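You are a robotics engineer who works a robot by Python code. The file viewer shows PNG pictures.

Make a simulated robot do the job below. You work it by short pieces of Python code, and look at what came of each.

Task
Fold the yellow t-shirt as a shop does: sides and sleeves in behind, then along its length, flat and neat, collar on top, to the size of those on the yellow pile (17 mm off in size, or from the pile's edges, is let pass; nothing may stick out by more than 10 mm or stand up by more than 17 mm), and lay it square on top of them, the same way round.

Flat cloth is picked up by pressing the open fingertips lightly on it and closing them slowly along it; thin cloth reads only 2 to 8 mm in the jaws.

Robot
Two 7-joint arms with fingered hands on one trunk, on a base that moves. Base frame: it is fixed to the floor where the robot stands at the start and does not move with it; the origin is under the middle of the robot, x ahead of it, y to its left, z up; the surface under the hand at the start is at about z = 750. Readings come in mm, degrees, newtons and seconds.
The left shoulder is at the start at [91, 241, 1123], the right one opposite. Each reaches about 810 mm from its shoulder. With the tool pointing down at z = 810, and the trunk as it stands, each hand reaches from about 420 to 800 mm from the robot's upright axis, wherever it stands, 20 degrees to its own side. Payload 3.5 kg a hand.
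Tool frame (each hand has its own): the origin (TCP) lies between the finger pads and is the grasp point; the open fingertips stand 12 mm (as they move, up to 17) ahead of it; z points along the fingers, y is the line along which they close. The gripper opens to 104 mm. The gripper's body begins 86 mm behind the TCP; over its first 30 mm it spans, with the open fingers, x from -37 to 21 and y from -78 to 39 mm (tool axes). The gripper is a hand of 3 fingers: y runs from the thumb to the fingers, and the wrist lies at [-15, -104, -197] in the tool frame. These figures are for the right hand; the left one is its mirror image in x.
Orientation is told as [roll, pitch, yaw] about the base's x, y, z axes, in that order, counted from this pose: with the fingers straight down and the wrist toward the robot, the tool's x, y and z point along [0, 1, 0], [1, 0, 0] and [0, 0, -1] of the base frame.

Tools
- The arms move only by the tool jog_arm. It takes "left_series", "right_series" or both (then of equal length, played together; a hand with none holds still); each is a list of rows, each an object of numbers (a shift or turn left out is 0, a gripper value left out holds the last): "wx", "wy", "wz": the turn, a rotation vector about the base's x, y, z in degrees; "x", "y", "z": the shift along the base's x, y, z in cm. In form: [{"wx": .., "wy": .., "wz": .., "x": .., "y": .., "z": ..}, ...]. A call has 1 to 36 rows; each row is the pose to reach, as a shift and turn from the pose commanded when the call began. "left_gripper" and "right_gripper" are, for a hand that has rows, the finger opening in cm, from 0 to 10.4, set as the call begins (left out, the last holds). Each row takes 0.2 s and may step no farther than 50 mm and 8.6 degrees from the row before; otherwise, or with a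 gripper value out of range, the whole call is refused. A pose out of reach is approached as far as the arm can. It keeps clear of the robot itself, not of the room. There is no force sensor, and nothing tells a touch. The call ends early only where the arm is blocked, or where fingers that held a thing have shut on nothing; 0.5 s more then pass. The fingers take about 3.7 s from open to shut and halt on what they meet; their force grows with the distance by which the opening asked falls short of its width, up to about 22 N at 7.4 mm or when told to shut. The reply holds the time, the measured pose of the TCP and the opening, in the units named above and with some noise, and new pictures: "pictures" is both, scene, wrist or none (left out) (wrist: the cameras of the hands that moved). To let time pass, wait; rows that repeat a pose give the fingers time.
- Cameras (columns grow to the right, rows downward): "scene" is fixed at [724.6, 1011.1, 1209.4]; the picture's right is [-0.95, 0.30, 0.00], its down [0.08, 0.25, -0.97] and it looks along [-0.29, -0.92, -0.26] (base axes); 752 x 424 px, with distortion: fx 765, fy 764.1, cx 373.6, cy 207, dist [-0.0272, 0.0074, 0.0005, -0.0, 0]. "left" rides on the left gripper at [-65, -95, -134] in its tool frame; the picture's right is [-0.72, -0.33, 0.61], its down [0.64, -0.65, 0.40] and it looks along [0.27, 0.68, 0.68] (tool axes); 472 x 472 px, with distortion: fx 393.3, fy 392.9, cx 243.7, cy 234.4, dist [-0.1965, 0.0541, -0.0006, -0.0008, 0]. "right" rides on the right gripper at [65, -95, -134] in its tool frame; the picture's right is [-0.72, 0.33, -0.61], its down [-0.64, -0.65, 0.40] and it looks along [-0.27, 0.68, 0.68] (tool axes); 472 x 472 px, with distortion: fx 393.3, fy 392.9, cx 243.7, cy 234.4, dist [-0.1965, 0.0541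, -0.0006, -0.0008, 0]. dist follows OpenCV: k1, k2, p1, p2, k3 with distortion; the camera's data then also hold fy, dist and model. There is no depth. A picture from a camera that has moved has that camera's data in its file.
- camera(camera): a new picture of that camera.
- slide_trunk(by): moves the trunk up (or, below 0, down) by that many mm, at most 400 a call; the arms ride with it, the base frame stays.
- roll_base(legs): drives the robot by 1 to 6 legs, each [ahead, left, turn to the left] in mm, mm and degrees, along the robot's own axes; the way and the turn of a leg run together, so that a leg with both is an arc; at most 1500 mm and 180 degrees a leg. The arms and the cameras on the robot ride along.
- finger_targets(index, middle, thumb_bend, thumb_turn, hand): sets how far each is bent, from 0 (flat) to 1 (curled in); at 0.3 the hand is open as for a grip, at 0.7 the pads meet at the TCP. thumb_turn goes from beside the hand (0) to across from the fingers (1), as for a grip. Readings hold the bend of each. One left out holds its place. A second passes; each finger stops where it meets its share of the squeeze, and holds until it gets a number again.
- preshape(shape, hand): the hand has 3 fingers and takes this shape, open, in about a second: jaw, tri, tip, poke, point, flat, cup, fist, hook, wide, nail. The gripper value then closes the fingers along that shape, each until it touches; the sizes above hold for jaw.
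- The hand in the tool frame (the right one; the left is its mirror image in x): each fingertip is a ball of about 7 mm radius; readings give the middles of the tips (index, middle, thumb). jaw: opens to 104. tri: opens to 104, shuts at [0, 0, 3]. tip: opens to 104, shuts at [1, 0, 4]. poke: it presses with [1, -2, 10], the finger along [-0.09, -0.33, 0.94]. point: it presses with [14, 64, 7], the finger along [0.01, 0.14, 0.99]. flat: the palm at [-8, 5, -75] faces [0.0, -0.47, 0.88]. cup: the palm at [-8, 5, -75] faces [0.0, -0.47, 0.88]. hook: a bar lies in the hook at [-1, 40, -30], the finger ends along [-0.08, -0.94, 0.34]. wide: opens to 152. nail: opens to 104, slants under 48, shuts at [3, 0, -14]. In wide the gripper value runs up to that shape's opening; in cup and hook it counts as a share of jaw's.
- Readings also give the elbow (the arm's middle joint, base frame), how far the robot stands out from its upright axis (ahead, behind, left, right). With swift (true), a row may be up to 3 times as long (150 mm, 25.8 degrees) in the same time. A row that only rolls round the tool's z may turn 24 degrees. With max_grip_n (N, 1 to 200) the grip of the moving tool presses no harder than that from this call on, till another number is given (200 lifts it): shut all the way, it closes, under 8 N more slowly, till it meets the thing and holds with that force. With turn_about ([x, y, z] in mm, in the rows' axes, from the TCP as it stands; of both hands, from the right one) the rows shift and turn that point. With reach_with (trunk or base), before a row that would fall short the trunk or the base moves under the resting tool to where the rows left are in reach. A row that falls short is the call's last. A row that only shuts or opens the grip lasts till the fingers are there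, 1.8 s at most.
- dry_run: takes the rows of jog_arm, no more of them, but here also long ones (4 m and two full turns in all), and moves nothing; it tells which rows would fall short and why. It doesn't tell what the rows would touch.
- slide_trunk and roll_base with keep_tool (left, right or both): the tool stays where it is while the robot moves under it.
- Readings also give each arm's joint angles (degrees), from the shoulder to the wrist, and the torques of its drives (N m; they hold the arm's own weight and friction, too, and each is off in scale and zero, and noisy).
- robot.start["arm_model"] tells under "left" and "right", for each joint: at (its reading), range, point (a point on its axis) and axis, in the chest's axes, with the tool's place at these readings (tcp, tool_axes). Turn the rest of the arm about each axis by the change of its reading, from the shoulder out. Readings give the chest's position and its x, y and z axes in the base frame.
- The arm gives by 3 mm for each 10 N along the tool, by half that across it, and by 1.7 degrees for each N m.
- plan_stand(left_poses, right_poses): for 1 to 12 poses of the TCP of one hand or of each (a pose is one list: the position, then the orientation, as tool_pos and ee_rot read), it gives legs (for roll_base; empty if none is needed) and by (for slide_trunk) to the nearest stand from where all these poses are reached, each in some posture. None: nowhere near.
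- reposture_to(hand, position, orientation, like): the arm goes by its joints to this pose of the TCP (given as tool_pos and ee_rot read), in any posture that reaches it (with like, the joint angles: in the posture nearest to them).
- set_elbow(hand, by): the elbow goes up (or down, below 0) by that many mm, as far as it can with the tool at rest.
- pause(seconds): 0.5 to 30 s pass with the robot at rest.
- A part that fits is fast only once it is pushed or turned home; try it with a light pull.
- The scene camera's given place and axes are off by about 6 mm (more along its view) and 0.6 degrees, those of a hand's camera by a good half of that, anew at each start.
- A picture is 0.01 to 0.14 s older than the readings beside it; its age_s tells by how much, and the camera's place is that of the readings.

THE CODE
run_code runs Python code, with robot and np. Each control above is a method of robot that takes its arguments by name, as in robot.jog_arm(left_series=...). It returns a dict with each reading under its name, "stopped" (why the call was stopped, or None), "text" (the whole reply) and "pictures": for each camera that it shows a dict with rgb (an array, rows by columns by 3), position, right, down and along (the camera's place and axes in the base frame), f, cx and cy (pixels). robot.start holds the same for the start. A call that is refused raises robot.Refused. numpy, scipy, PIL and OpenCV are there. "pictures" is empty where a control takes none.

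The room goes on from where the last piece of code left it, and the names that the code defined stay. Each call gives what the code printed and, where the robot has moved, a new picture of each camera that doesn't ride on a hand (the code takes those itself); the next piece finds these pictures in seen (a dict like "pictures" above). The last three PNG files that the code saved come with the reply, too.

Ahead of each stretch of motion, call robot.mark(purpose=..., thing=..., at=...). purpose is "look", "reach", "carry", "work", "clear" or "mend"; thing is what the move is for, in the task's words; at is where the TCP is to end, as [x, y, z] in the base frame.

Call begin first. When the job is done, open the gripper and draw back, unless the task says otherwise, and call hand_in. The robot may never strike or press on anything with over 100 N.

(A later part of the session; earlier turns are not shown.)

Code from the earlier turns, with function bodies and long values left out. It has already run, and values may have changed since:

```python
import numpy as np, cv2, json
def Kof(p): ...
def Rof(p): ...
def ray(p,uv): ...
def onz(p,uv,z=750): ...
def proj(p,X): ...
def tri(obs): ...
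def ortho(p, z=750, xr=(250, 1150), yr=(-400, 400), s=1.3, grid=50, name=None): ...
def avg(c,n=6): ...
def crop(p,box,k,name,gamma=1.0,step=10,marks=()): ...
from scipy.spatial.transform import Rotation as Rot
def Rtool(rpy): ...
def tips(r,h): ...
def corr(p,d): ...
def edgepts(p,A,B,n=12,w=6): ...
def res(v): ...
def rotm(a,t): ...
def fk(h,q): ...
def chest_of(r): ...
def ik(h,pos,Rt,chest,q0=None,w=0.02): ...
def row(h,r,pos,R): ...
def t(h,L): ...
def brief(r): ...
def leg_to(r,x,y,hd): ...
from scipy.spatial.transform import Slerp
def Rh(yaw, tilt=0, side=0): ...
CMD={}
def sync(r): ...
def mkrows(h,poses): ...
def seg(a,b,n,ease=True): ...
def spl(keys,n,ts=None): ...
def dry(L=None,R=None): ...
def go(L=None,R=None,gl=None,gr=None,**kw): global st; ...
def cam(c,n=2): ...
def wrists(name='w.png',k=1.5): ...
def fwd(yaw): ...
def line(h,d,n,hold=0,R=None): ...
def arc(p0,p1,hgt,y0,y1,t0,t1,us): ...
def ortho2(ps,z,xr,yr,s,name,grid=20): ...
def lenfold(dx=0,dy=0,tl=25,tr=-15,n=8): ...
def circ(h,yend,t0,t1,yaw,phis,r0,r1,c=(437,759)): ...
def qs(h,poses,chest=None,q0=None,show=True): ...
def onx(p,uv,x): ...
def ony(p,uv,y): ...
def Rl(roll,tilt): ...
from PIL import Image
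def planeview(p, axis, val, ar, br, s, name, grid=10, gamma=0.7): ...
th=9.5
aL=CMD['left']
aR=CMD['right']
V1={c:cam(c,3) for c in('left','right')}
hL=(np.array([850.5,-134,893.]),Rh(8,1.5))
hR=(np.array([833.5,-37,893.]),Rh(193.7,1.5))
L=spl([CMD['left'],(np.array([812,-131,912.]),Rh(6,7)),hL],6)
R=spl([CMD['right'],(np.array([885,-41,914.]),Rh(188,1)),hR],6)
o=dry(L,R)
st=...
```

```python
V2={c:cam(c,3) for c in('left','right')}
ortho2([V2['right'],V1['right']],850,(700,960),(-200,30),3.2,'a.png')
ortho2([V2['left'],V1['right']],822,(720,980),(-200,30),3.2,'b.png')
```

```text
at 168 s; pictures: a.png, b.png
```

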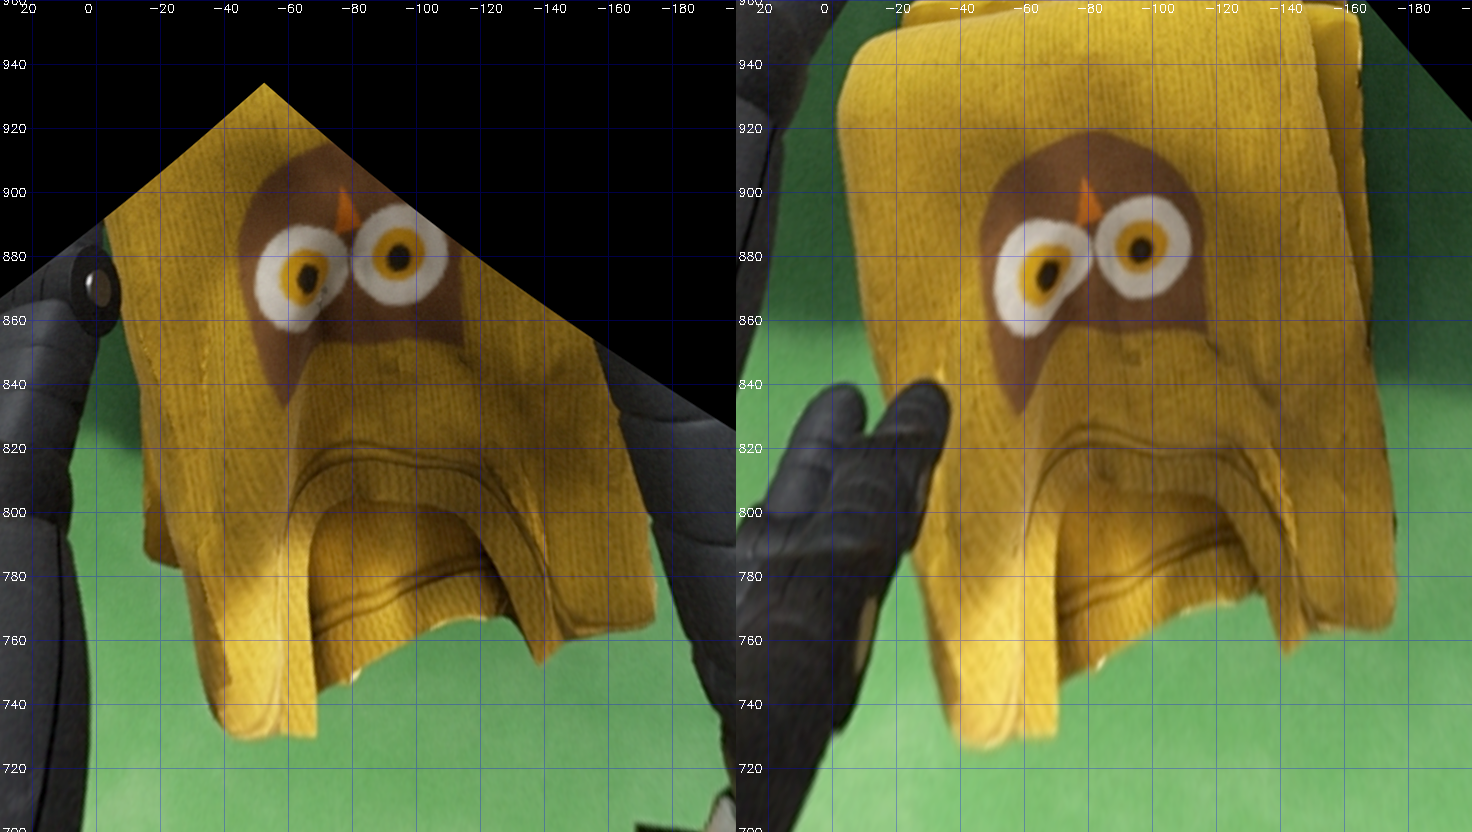

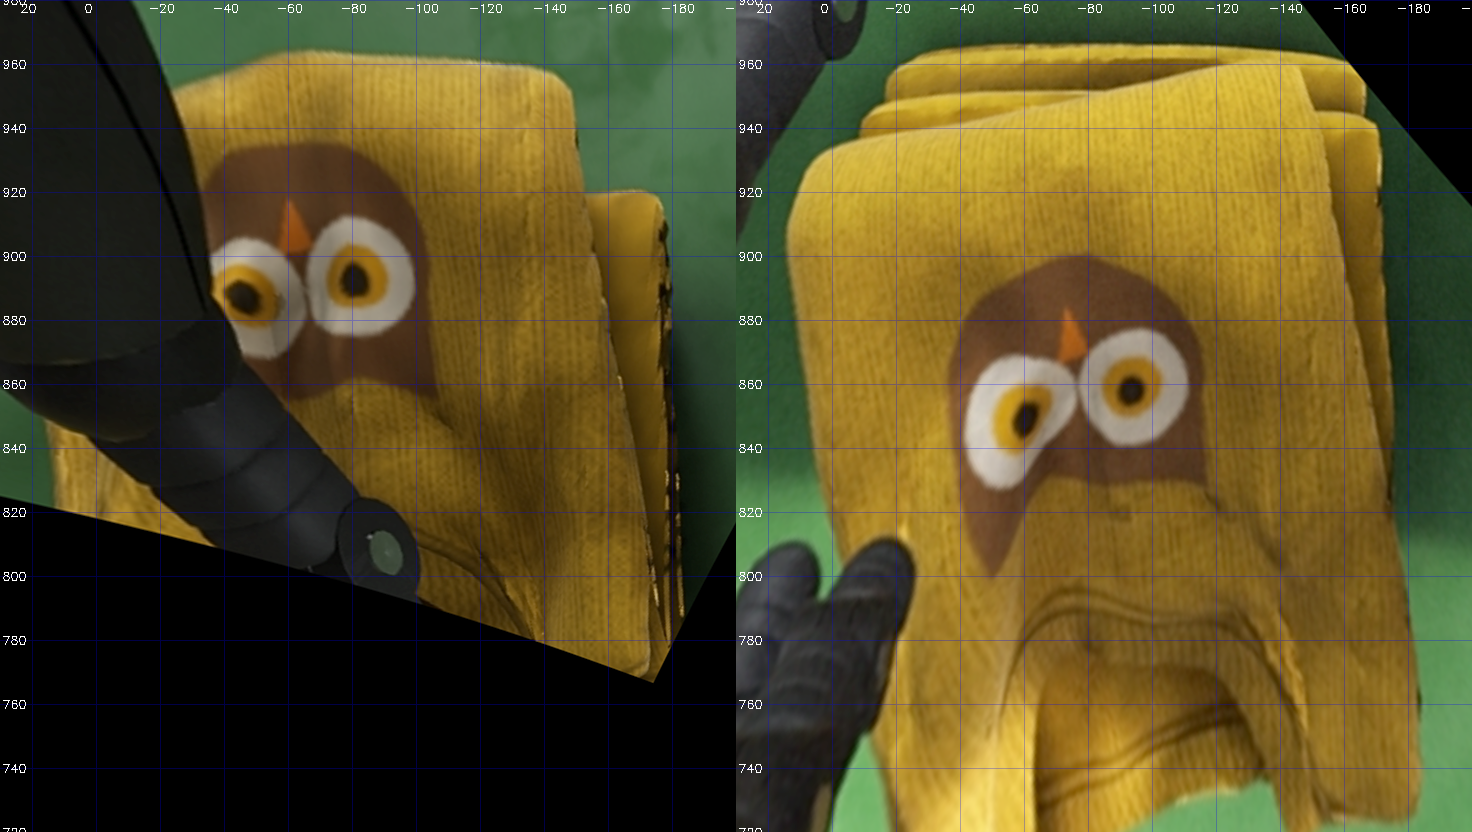

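```python
robot.mark(purpose='work',thing='yellow t-shirt',at=[838,-148,812])
sL=(np.array([853,-138,820.]),Rh(8,0.3)); sR=(np.array([832.5,-32.5,820.]),Rh(193.5,0.8))
L=spl([CMD['left'],(np.array([852,-134,850.]),Rh(8,0.5)),sL],7,ts=[0,2.5,7]); R=spl([CMD['right'],(np.array([833,-37,850.]),Rh(193.7,1)),sR],7,ts=[0,2.5,7])
o=dry(L,R)
if 'every row' in o['text']:
    go(L,R,gl=140,gr=140)
V=wrists()
S=cam('scene',3); crop(S,(0,200,220,400),5,'s.png',0.7,20)
```

```text
every row is in reach
left fingertips at the last pose, as now bent (base frame): [[936.0, -133.0, 834.0], [934.0, -116.0, 833.0], [770.0, -150.0, 834.0]]
right fingertips at the last pose, as now bent (base frame): [[755.0, -57.0, 835.0], [751.0, -41.0, 834.0], [914.0, -13.0, 833.0]]
t 169.8; stopped None; left_tool_pos [853.5, -138.2, 819.7]; left_ee_rot [-0.1, -0.5, 8.0]; left_opening 140.4; right_tool_pos [833.4, -32.7, 820.0]; right_ee_rot [0.0, -0.8, -166.3]; right_opening 140.1; robot x, y, heading [860.2, -565.6, 90.8]; chest position [856.0, -495.5, 1128.3]; 
  left err [ 0.5 -0.2 -0.3] tips [[926.2, -134.2, 826.8], [925.5, -117.1, 827.5], [778.0, -148.5, 828.3]] tool [[-6.2, 72.6, -6.5], [10.9, 74.3, -7.2], [0.3, -76.1, -9.3]] q [76.8, 30.5, -81.8, 109.5, 73.1, -55.4, -7.2]
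  right err [ 0.9 -0.2  0. ] tips [[764.1, -57.1, 828.0], [757.2, -39.5, 827.5], [904.5, -16.1, 825.7]] tool [[7.3, 73.2, -7.0], [-11.4, 75.7, -6.4], [0.7, -72.9, -6.7]] q [82.3, 13.6, -78.2, 66.1, 101.9, -66.8, -59.0]
at 170 s; pictures: scene, w.png, s.png
```

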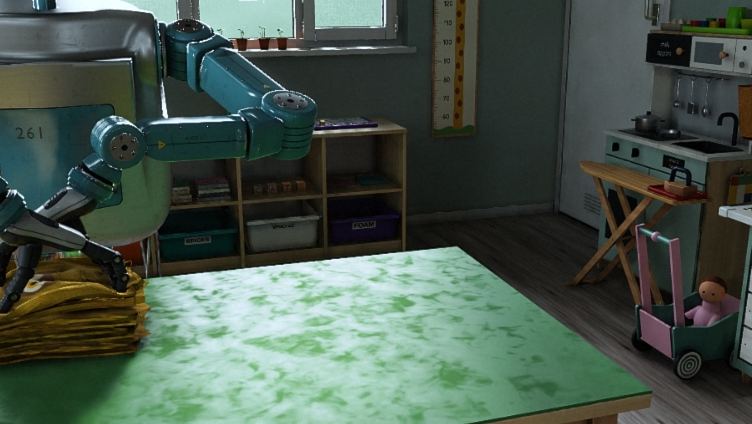

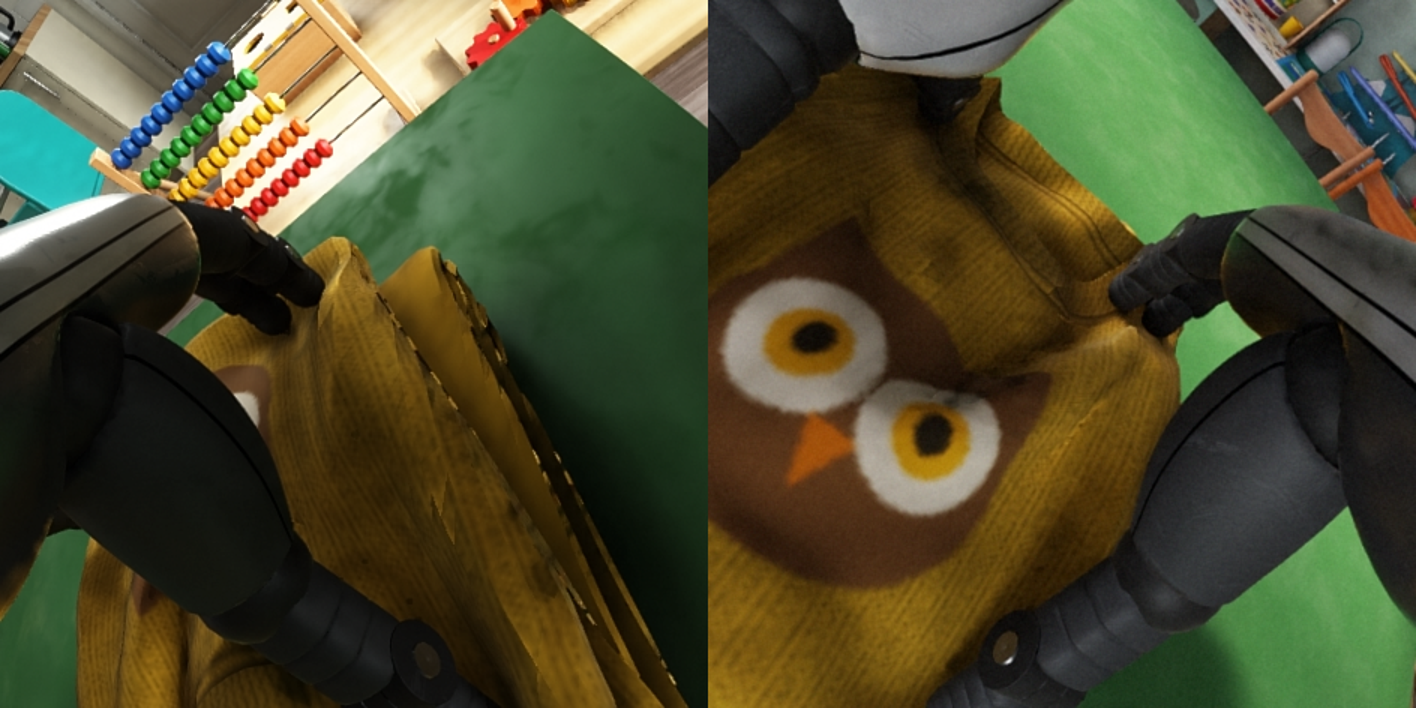

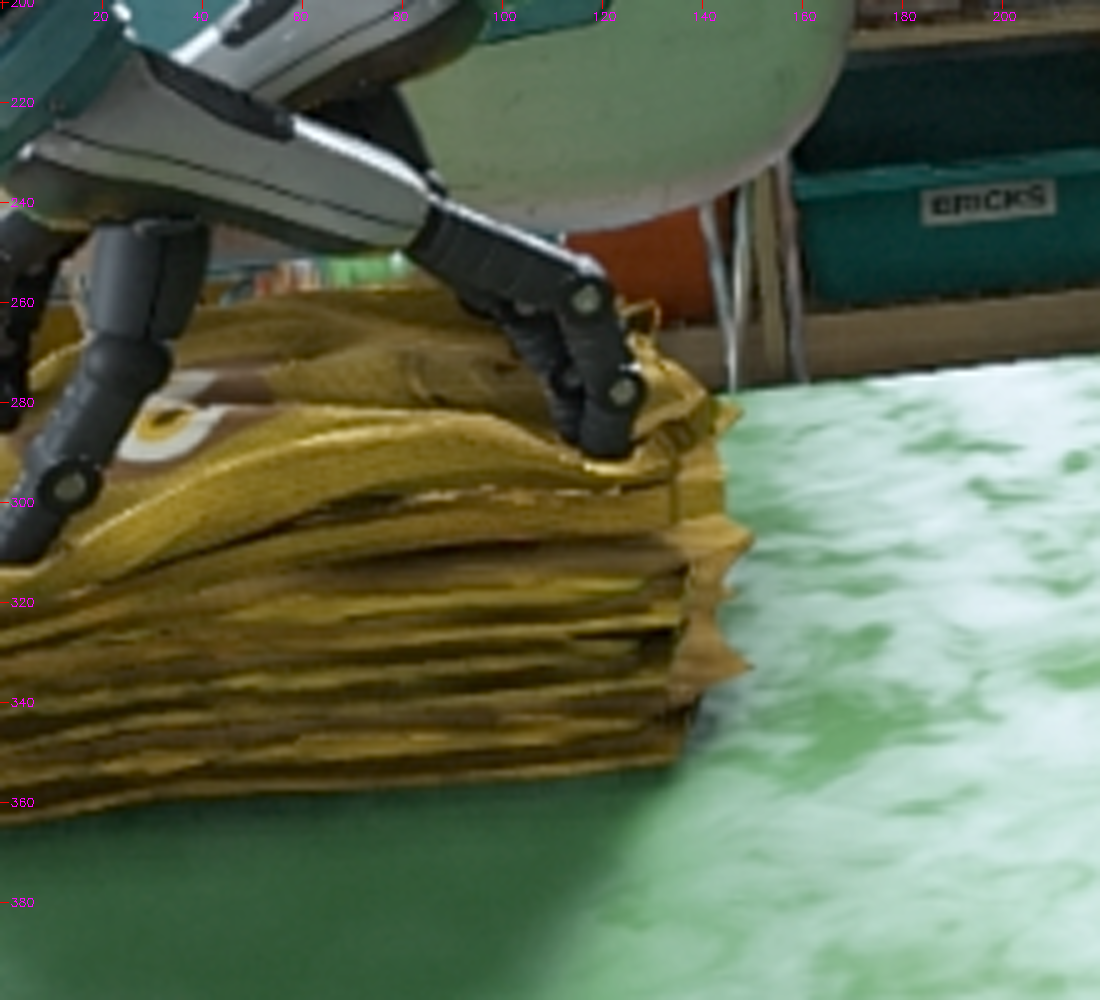

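```python
eL=(np.array([839,-147.5,815.]),Rh(0.4,0.3)); eR=(np.array([840,-24,815.5]),Rh(177.8,0.6))
def mix(a,b,u,z):
    p=a[0]*(1-u)+b[0]*u; p[2]=z
    return (p,Slerp([0,1],Rot.from_matrix([a[1],b[1]]))(u).as_matrix())
L=[mix(sL,eL,u,z) for u,z in((0.0,817.5),(0.04,815.5),(0.14,815),(0.26,815),(0.38,815),(0.5,815))]
R=[mix(sR,eR,u,z) for u,z in((0.0,818),(0.04,816),(0.14,815.5),(0.26,815.5),(0.38,815.5),(0.5,815.5))]
o=dry(L,R)
if 'every row' in o['text']:
    go(L,R)
V=wrists()
S=cam('scene',3); crop(S,(0,200,220,400),5,'s.png',0.7,20)
ortho2([V['left'],V['right']],818,(700,980),(-200,30),3.0,'a.png')
```

```text
every row is in reach
left fingertips at the last pose, as now bent (base frame): [[919.0, -144.0, 822.0], [920.0, -127.0, 822.0], [770.0, -149.0, 824.0]]
right fingertips at the last pose, as now bent (base frame): [[765.0, -41.0, 823.0], [761.0, -25.0, 823.0], [910.0, -22.0, 821.0]]
t 171.5; stopped None; left_tool_pos [846.2, -142.7, 815.3]; left_ee_rot [0.2, -0.4, 4.1]; left_opening 138.6; right_tool_pos [837.3, -28.5, 815.6]; right_ee_rot [-0.1, -0.8, -174.3]; right_opening 138.6; robot x, y, heading [860.2, -565.6, 90.8]; chest position [856.0, -495.5, 1128.3]; 
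  left err [0.2 0.1 0.3] tips [[920.6, -143.4, 823.3], [919.5, -126.5, 823.1], [768.3, -148.3, 824.8]] tool [[-6.0, 74.2, -7.5], [10.9, 74.3, -7.2], [0.0, -78.0, -10.0]] q [76.5, 31.6, -81.9, 109.4, 76.2, -55.2, -13.3]
  right err [ 1.  -0.2  0.1] tips [[765.3, -43.0, 823.6], [762.2, -25.3, 822.4], [913.8, -21.5, 823.6]] tool [[7.3, 73.2, -7.0], [-10.7, 74.5, -5.7], [0.6, -76.7, -9.1]] q [81.5, 16.5, -78.9, 70.8, 98.1, -61.6, -49.7]
at 172 s; pictures: scene, w.png, s.png, a.png
```

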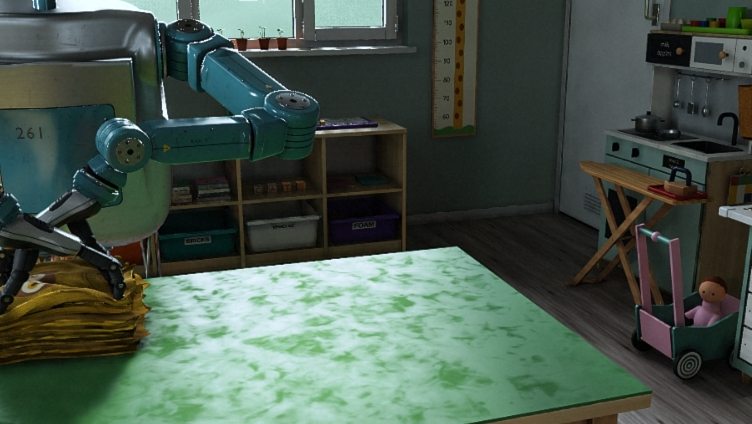

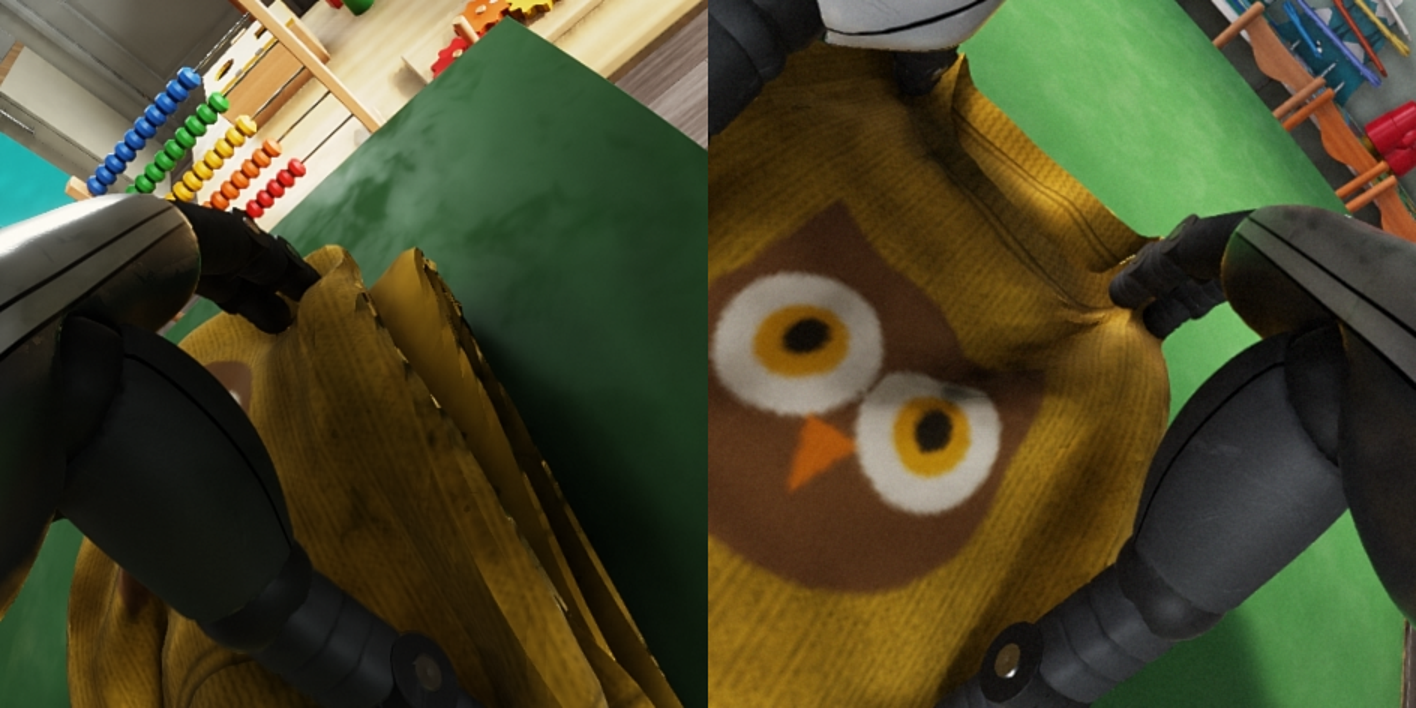

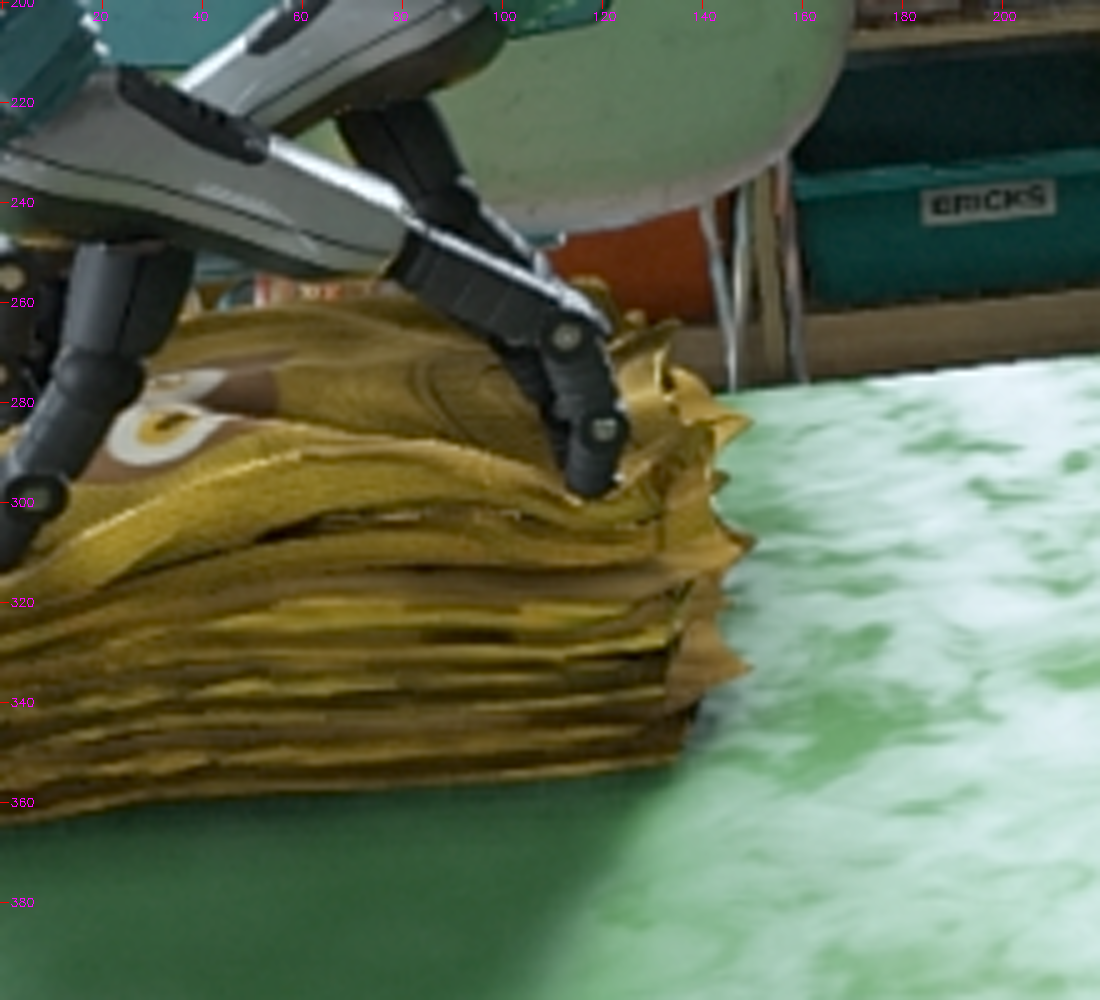

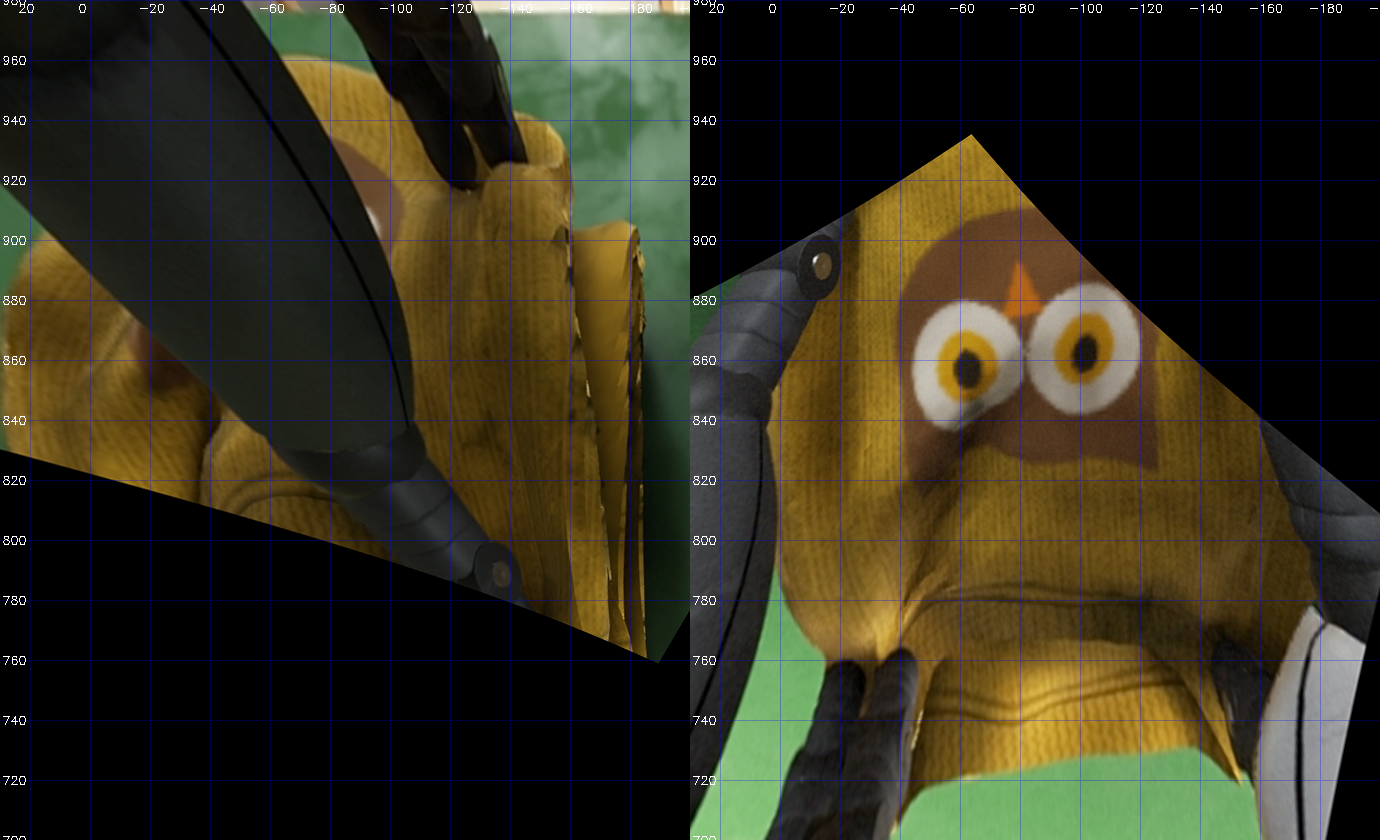

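```python
Sprev=S
L=[mix(sL,eL,u,z) for u,z in((0.6,815.3),(0.72,815.5),(0.84,815.5),(0.94,815.5),(1.0,815.5))]
R=[mix(sR,eR,u,z) for u,z in((0.6,815.8),(0.72,816),(0.84,816),(0.94,816),(1.0,816))]
o=dry(L,R)
if 'every row' in o['text']:
    go(L,R)
V=wrists()
S=cam('scene',3); crop(S,(0,200,220,400),5,'s.png',0.7,20)
ortho2([V['left'],V['right']],818,(700,980),(-200,30),3.0,'a.png')
```

```text
every row is in reach
left fingertips at the last pose, as now bent (base frame): [[914.0, -153.0, 823.0], [914.0, -136.0, 823.0], [760.0, -149.0, 825.0]]
right fingertips at the last pose, as now bent (base frame): [[767.0, -27.0, 824.0], [766.0, -10.0, 823.0], [916.0, -27.0, 824.0]]
t 173.3; stopped None; left_tool_pos [839.1, -148.0, 815.5]; left_ee_rot [-0.2, -0.3, 0.6]; left_opening 137.8; right_tool_pos [840.7, -24.0, 816.3]; right_ee_rot [0.0, -0.5, 178.1]; right_opening 138.6; robot x, y, heading [860.2, -565.6, 90.8]; chest position [856.0, -495.5, 1128.3]; 
  left err [ 0.1 -0.5  0. ] tips [[912.7, -152.9, 823.4], [913.2, -136.3, 823.1], [760.5, -147.8, 824.2]] tool [[-5.7, 73.6, -7.5], [10.9, 74.3, -7.2], [1.0, -78.5, -9.1]] q [76.5, 32.5, -81.7, 109.3, 80.0, -55.9, -18.7]
  right err [0.7 0.  0.3] tips [[767.4, -28.9, 823.9], [766.6, -10.8, 822.6], [917.4, -25.2, 824.5]] tool [[7.3, 73.2, -7.0], [-10.7, 74.5, -5.7], [-1.3, -76.6, -8.9]] q [81.6, 18.7, -79.8, 74.9, 93.7, -57.7, -39.4]
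at 174 s; pictures: scene, w.png, s.png, a.png
```

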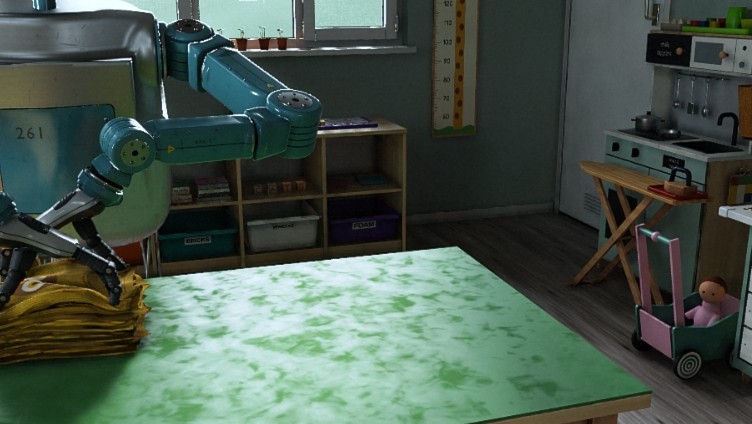

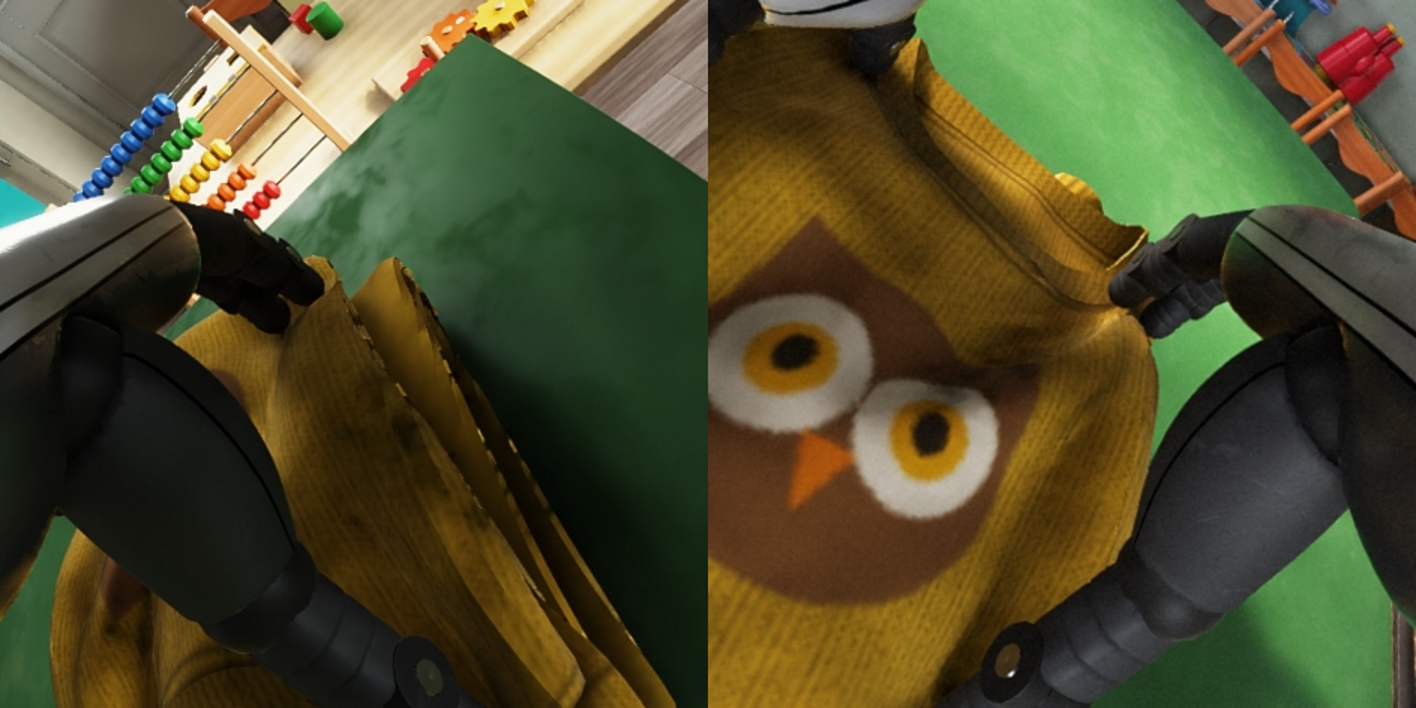

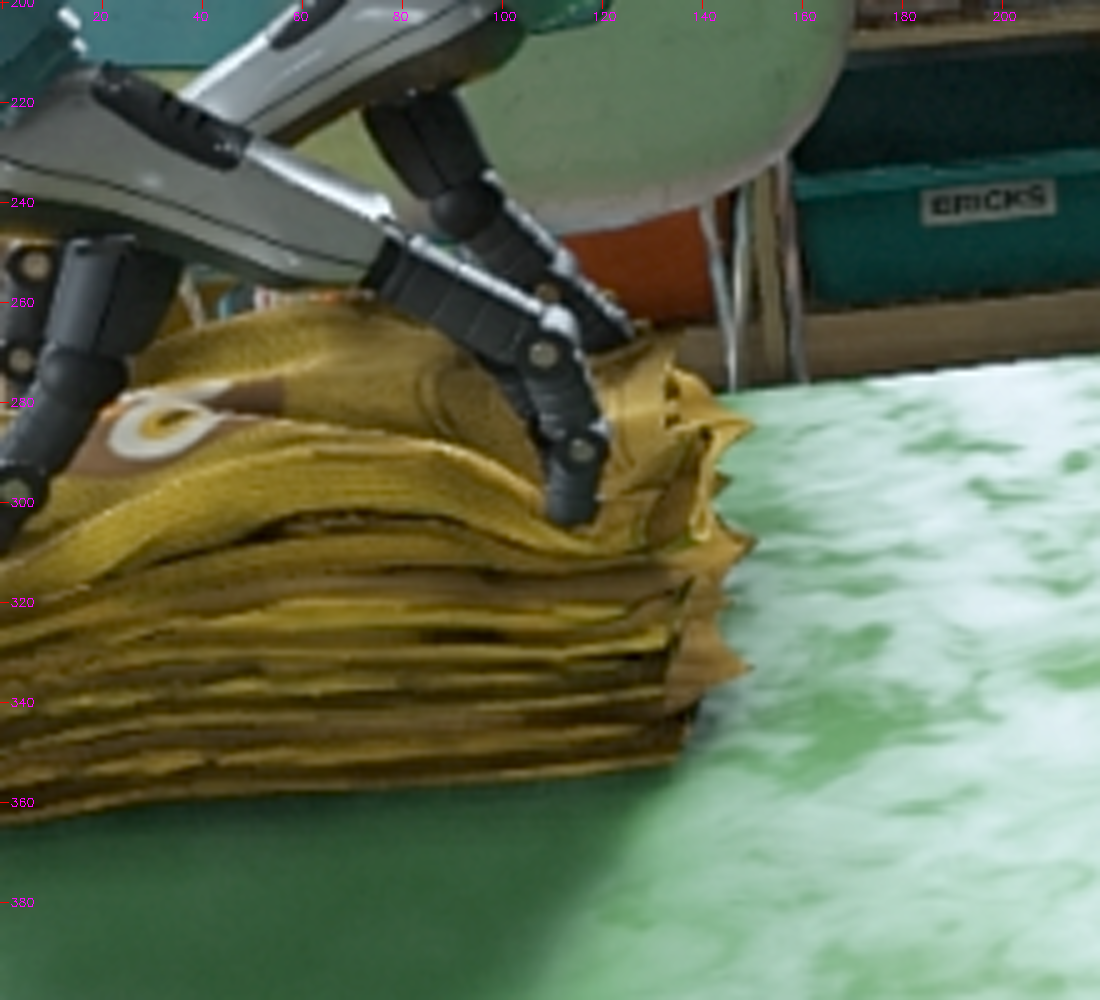

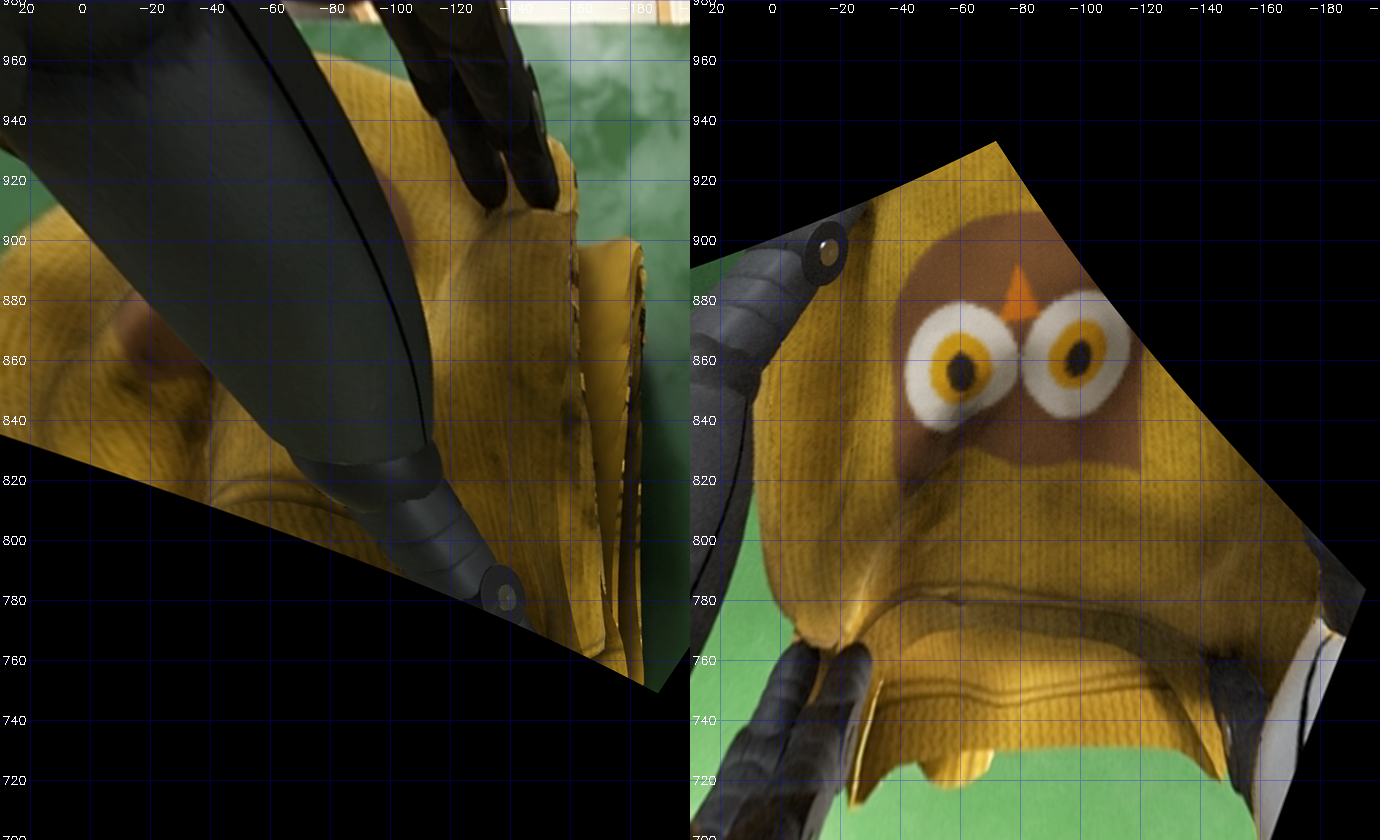

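```python
robot.mark(purpose='clear',thing='yellow t-shirt',at=[750,-85,915])
aL=CMD['left']; aR=CMD['right']
L=spl([aL,(aL[0]+np.array([0,0,45]),aL[1]),(np.array([805,-135,900.]),Rh(0,3)),(np.array([745,-75,918.]),Rh(0,6))],10,ts=[0,3.5,6.5,10])
R=spl([aR,(aR[0]+np.array([0,0,45]),aR[1]),(np.array([885,-28,900.]),Rh(179,0)),(np.array([975,-45,925.]),Rh(180,0))],10,ts=[0,3.5,6.5,10])
o=dry(L,R)
if 'every row' in o['text']:
    go(L,R)
V3={c:cam(c,3) for c in('left','right')}
Image.fromarray(np.hstack([V3['left']['rgb'],V3['right']['rgb']]).astype(np.uint8)).resize((1416,708),Image.BICUBIC).save('w.png')
S=cam('scene',3); crop(S,(0,200,220,400),5,'s.png',0.7,20)
ortho2([V3['left'],V3['right']],818,(700,980),(-200,30),3.0,'a.png')
```

```text
every row is in reach
left fingertips at the last pose, as now bent (base frame): [[817.0, -81.0, 932.0], [819.0, -64.0, 933.0], [666.0, -74.0, 919.0]]
right fingertips at the last pose, as now bent (base frame): [[902.0, -51.0, 932.0], [900.0, -34.0, 931.0], [1051.0, -44.0, 934.0]]
t 176.6; stopped None; left_tool_pos [744.2, -75.4, 917.7]; left_ee_rot [-0.2, -5.9, 0.1]; left_opening 139.8; right_tool_pos [975.6, -44.8, 925.1]; right_ee_rot [0.1, -0.1, 179.8]; right_opening 141.5; robot x, y, heading [860.2, -565.6, 90.8]; chest position [855.8, -495.1, 1127.7]; 
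  left err [-0.8 -0.4 -0.3] tips [[819.5, -81.2, 934.7], [820.1, -64.1, 933.8], [665.2, -74.5, 918.7]] tool [[-6.0, 76.6, -9.2], [11.1, 77.2, -8.2], [1.0, -78.5, -9.1]] q [83.0, 43.5, -68.5, 99.2, 105.8, -67.1, -41.8]
  right err [0.6 0.2 0.1] tips [[899.4, -50.7, 934.2], [898.2, -33.7, 933.3], [1053.7, -44.4, 934.8]] tool [[6.2, 76.2, -9.0], [-10.8, 77.5, -8.1], [-0.7, -78.1, -9.8]] q [89.6, 41.8, -73.1, 92.7, 105.8, -70.9, -42.2]
at 177 s; pictures: scene, w.png, s.png, a.png
```

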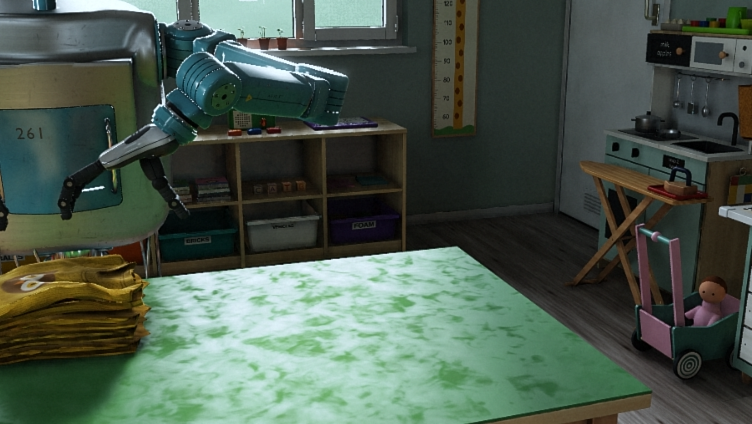

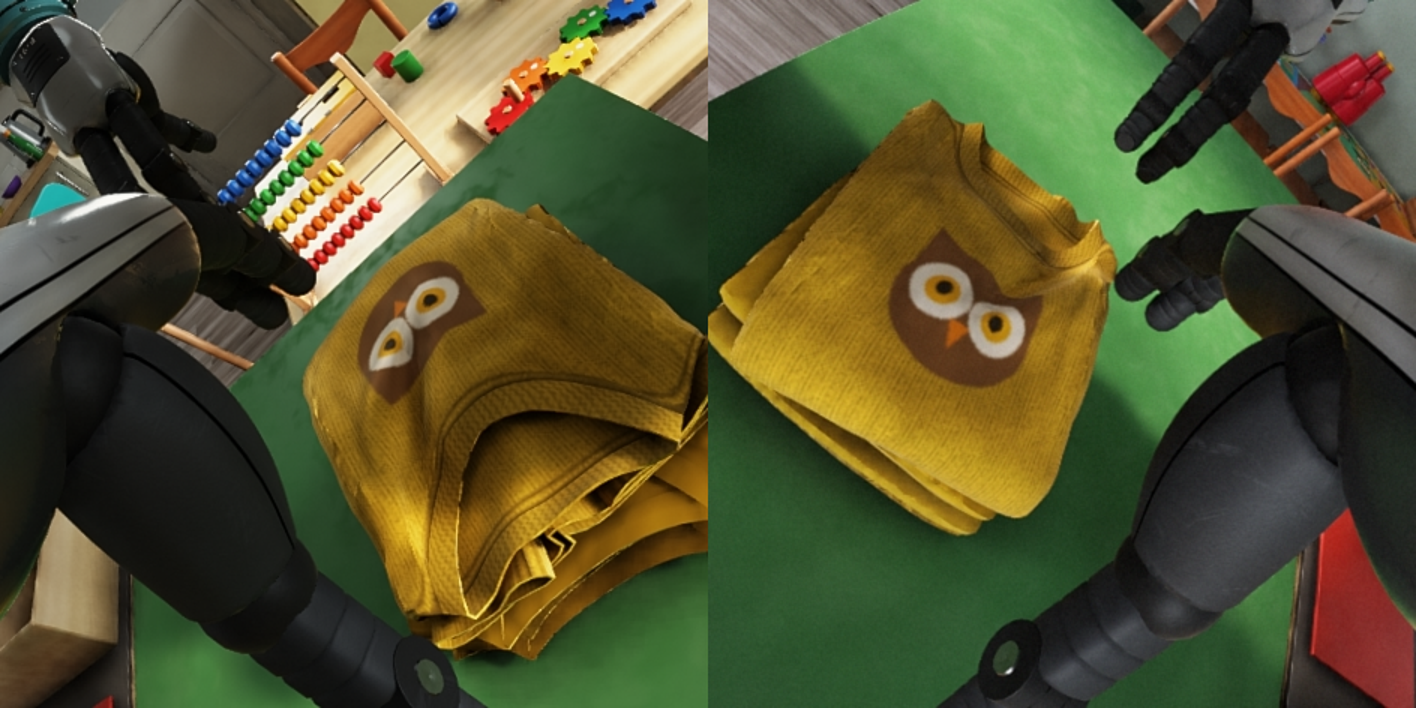

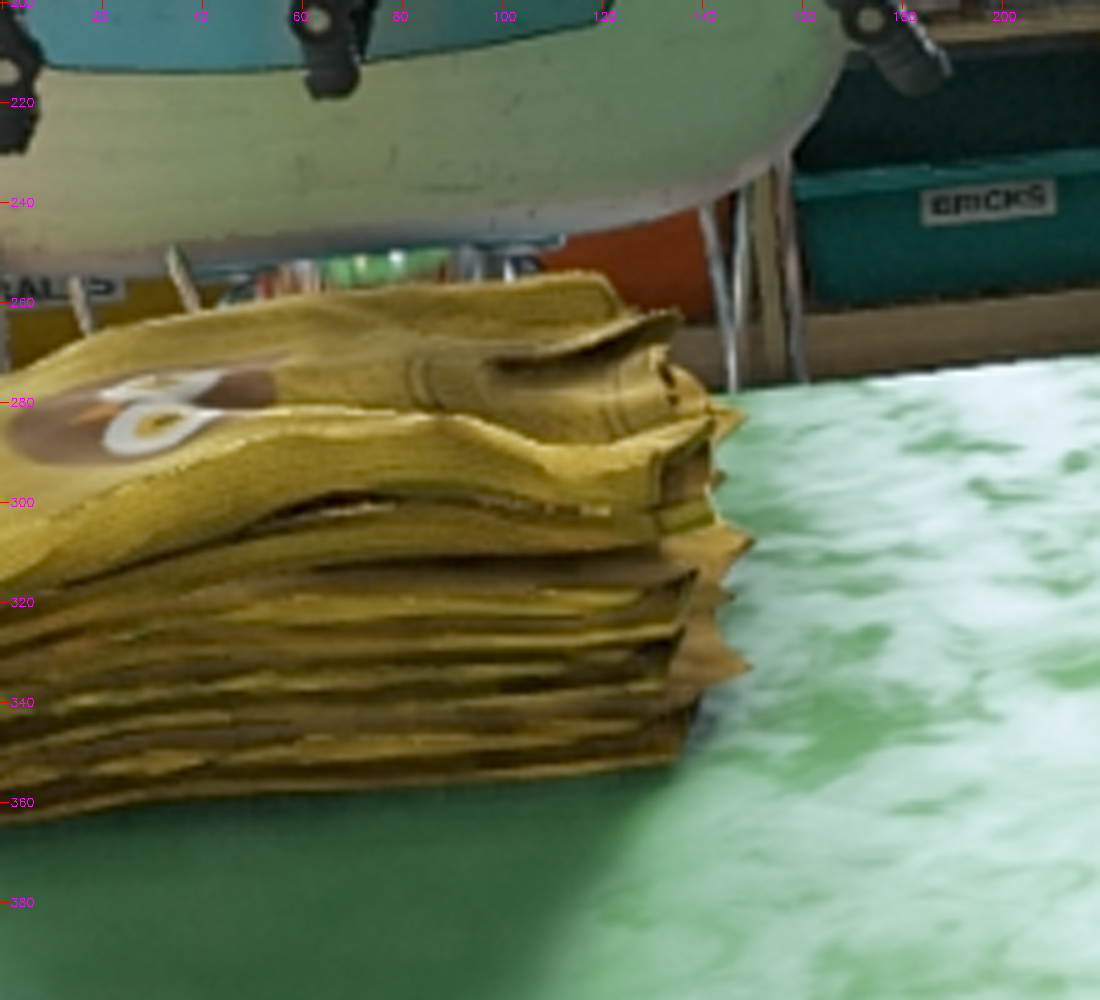

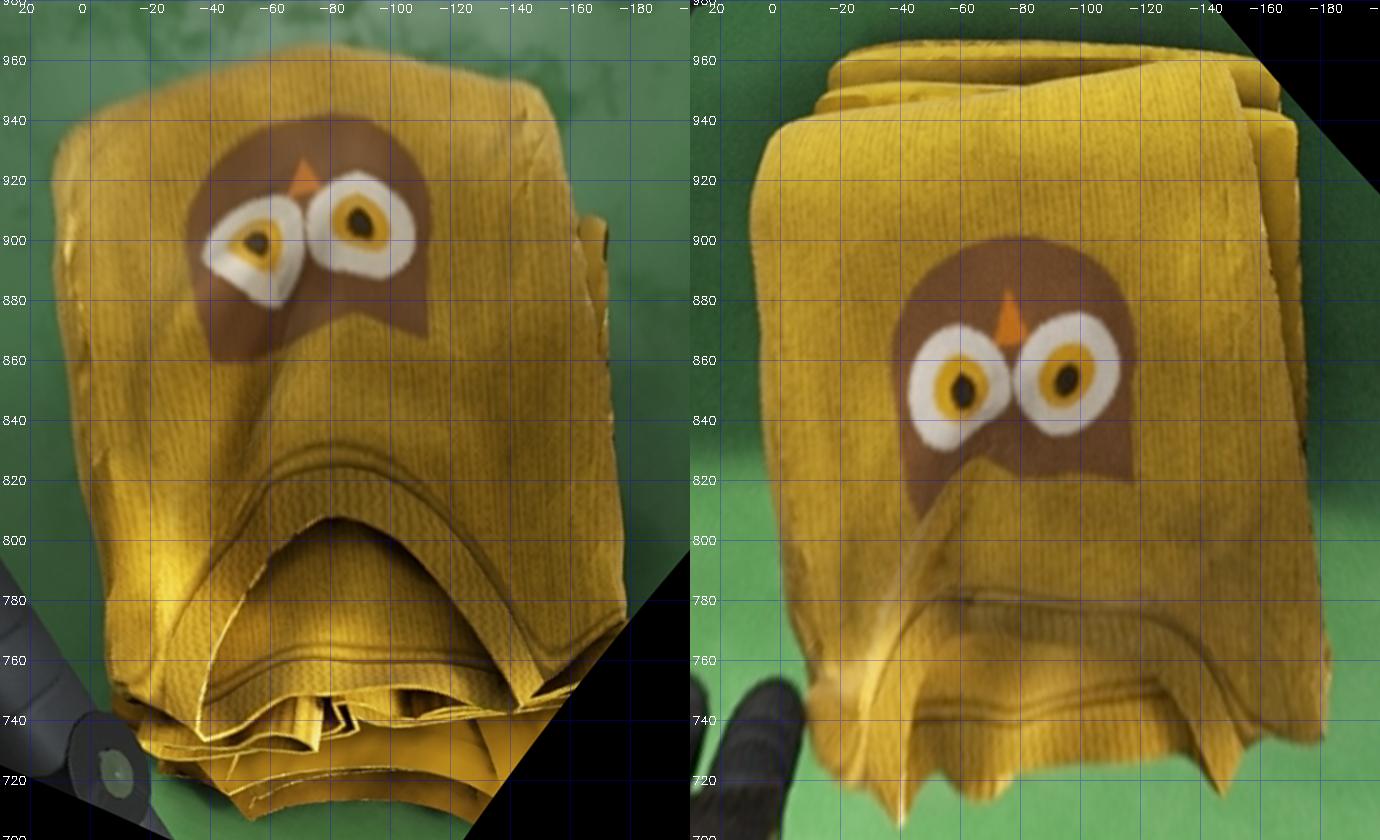

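```python
planeview(S,'y',3,(920,700),(740,890),6,'c.png')
crop(V3['right'],(0,150,290,380),4,'a.png',0.7,20)
crop(V3['left'],(190,120,472,460),3.5,'b.png',0.7,20)
print(V3['left']['position'],V3['right']['position'])
```

```text
[ 641.13420089 -137.16430978 1035.0486899 ] [1068.59475347 -107.60934018 1059.14049009]
at 177 s; pictures: c.png, a.png, b.png
```

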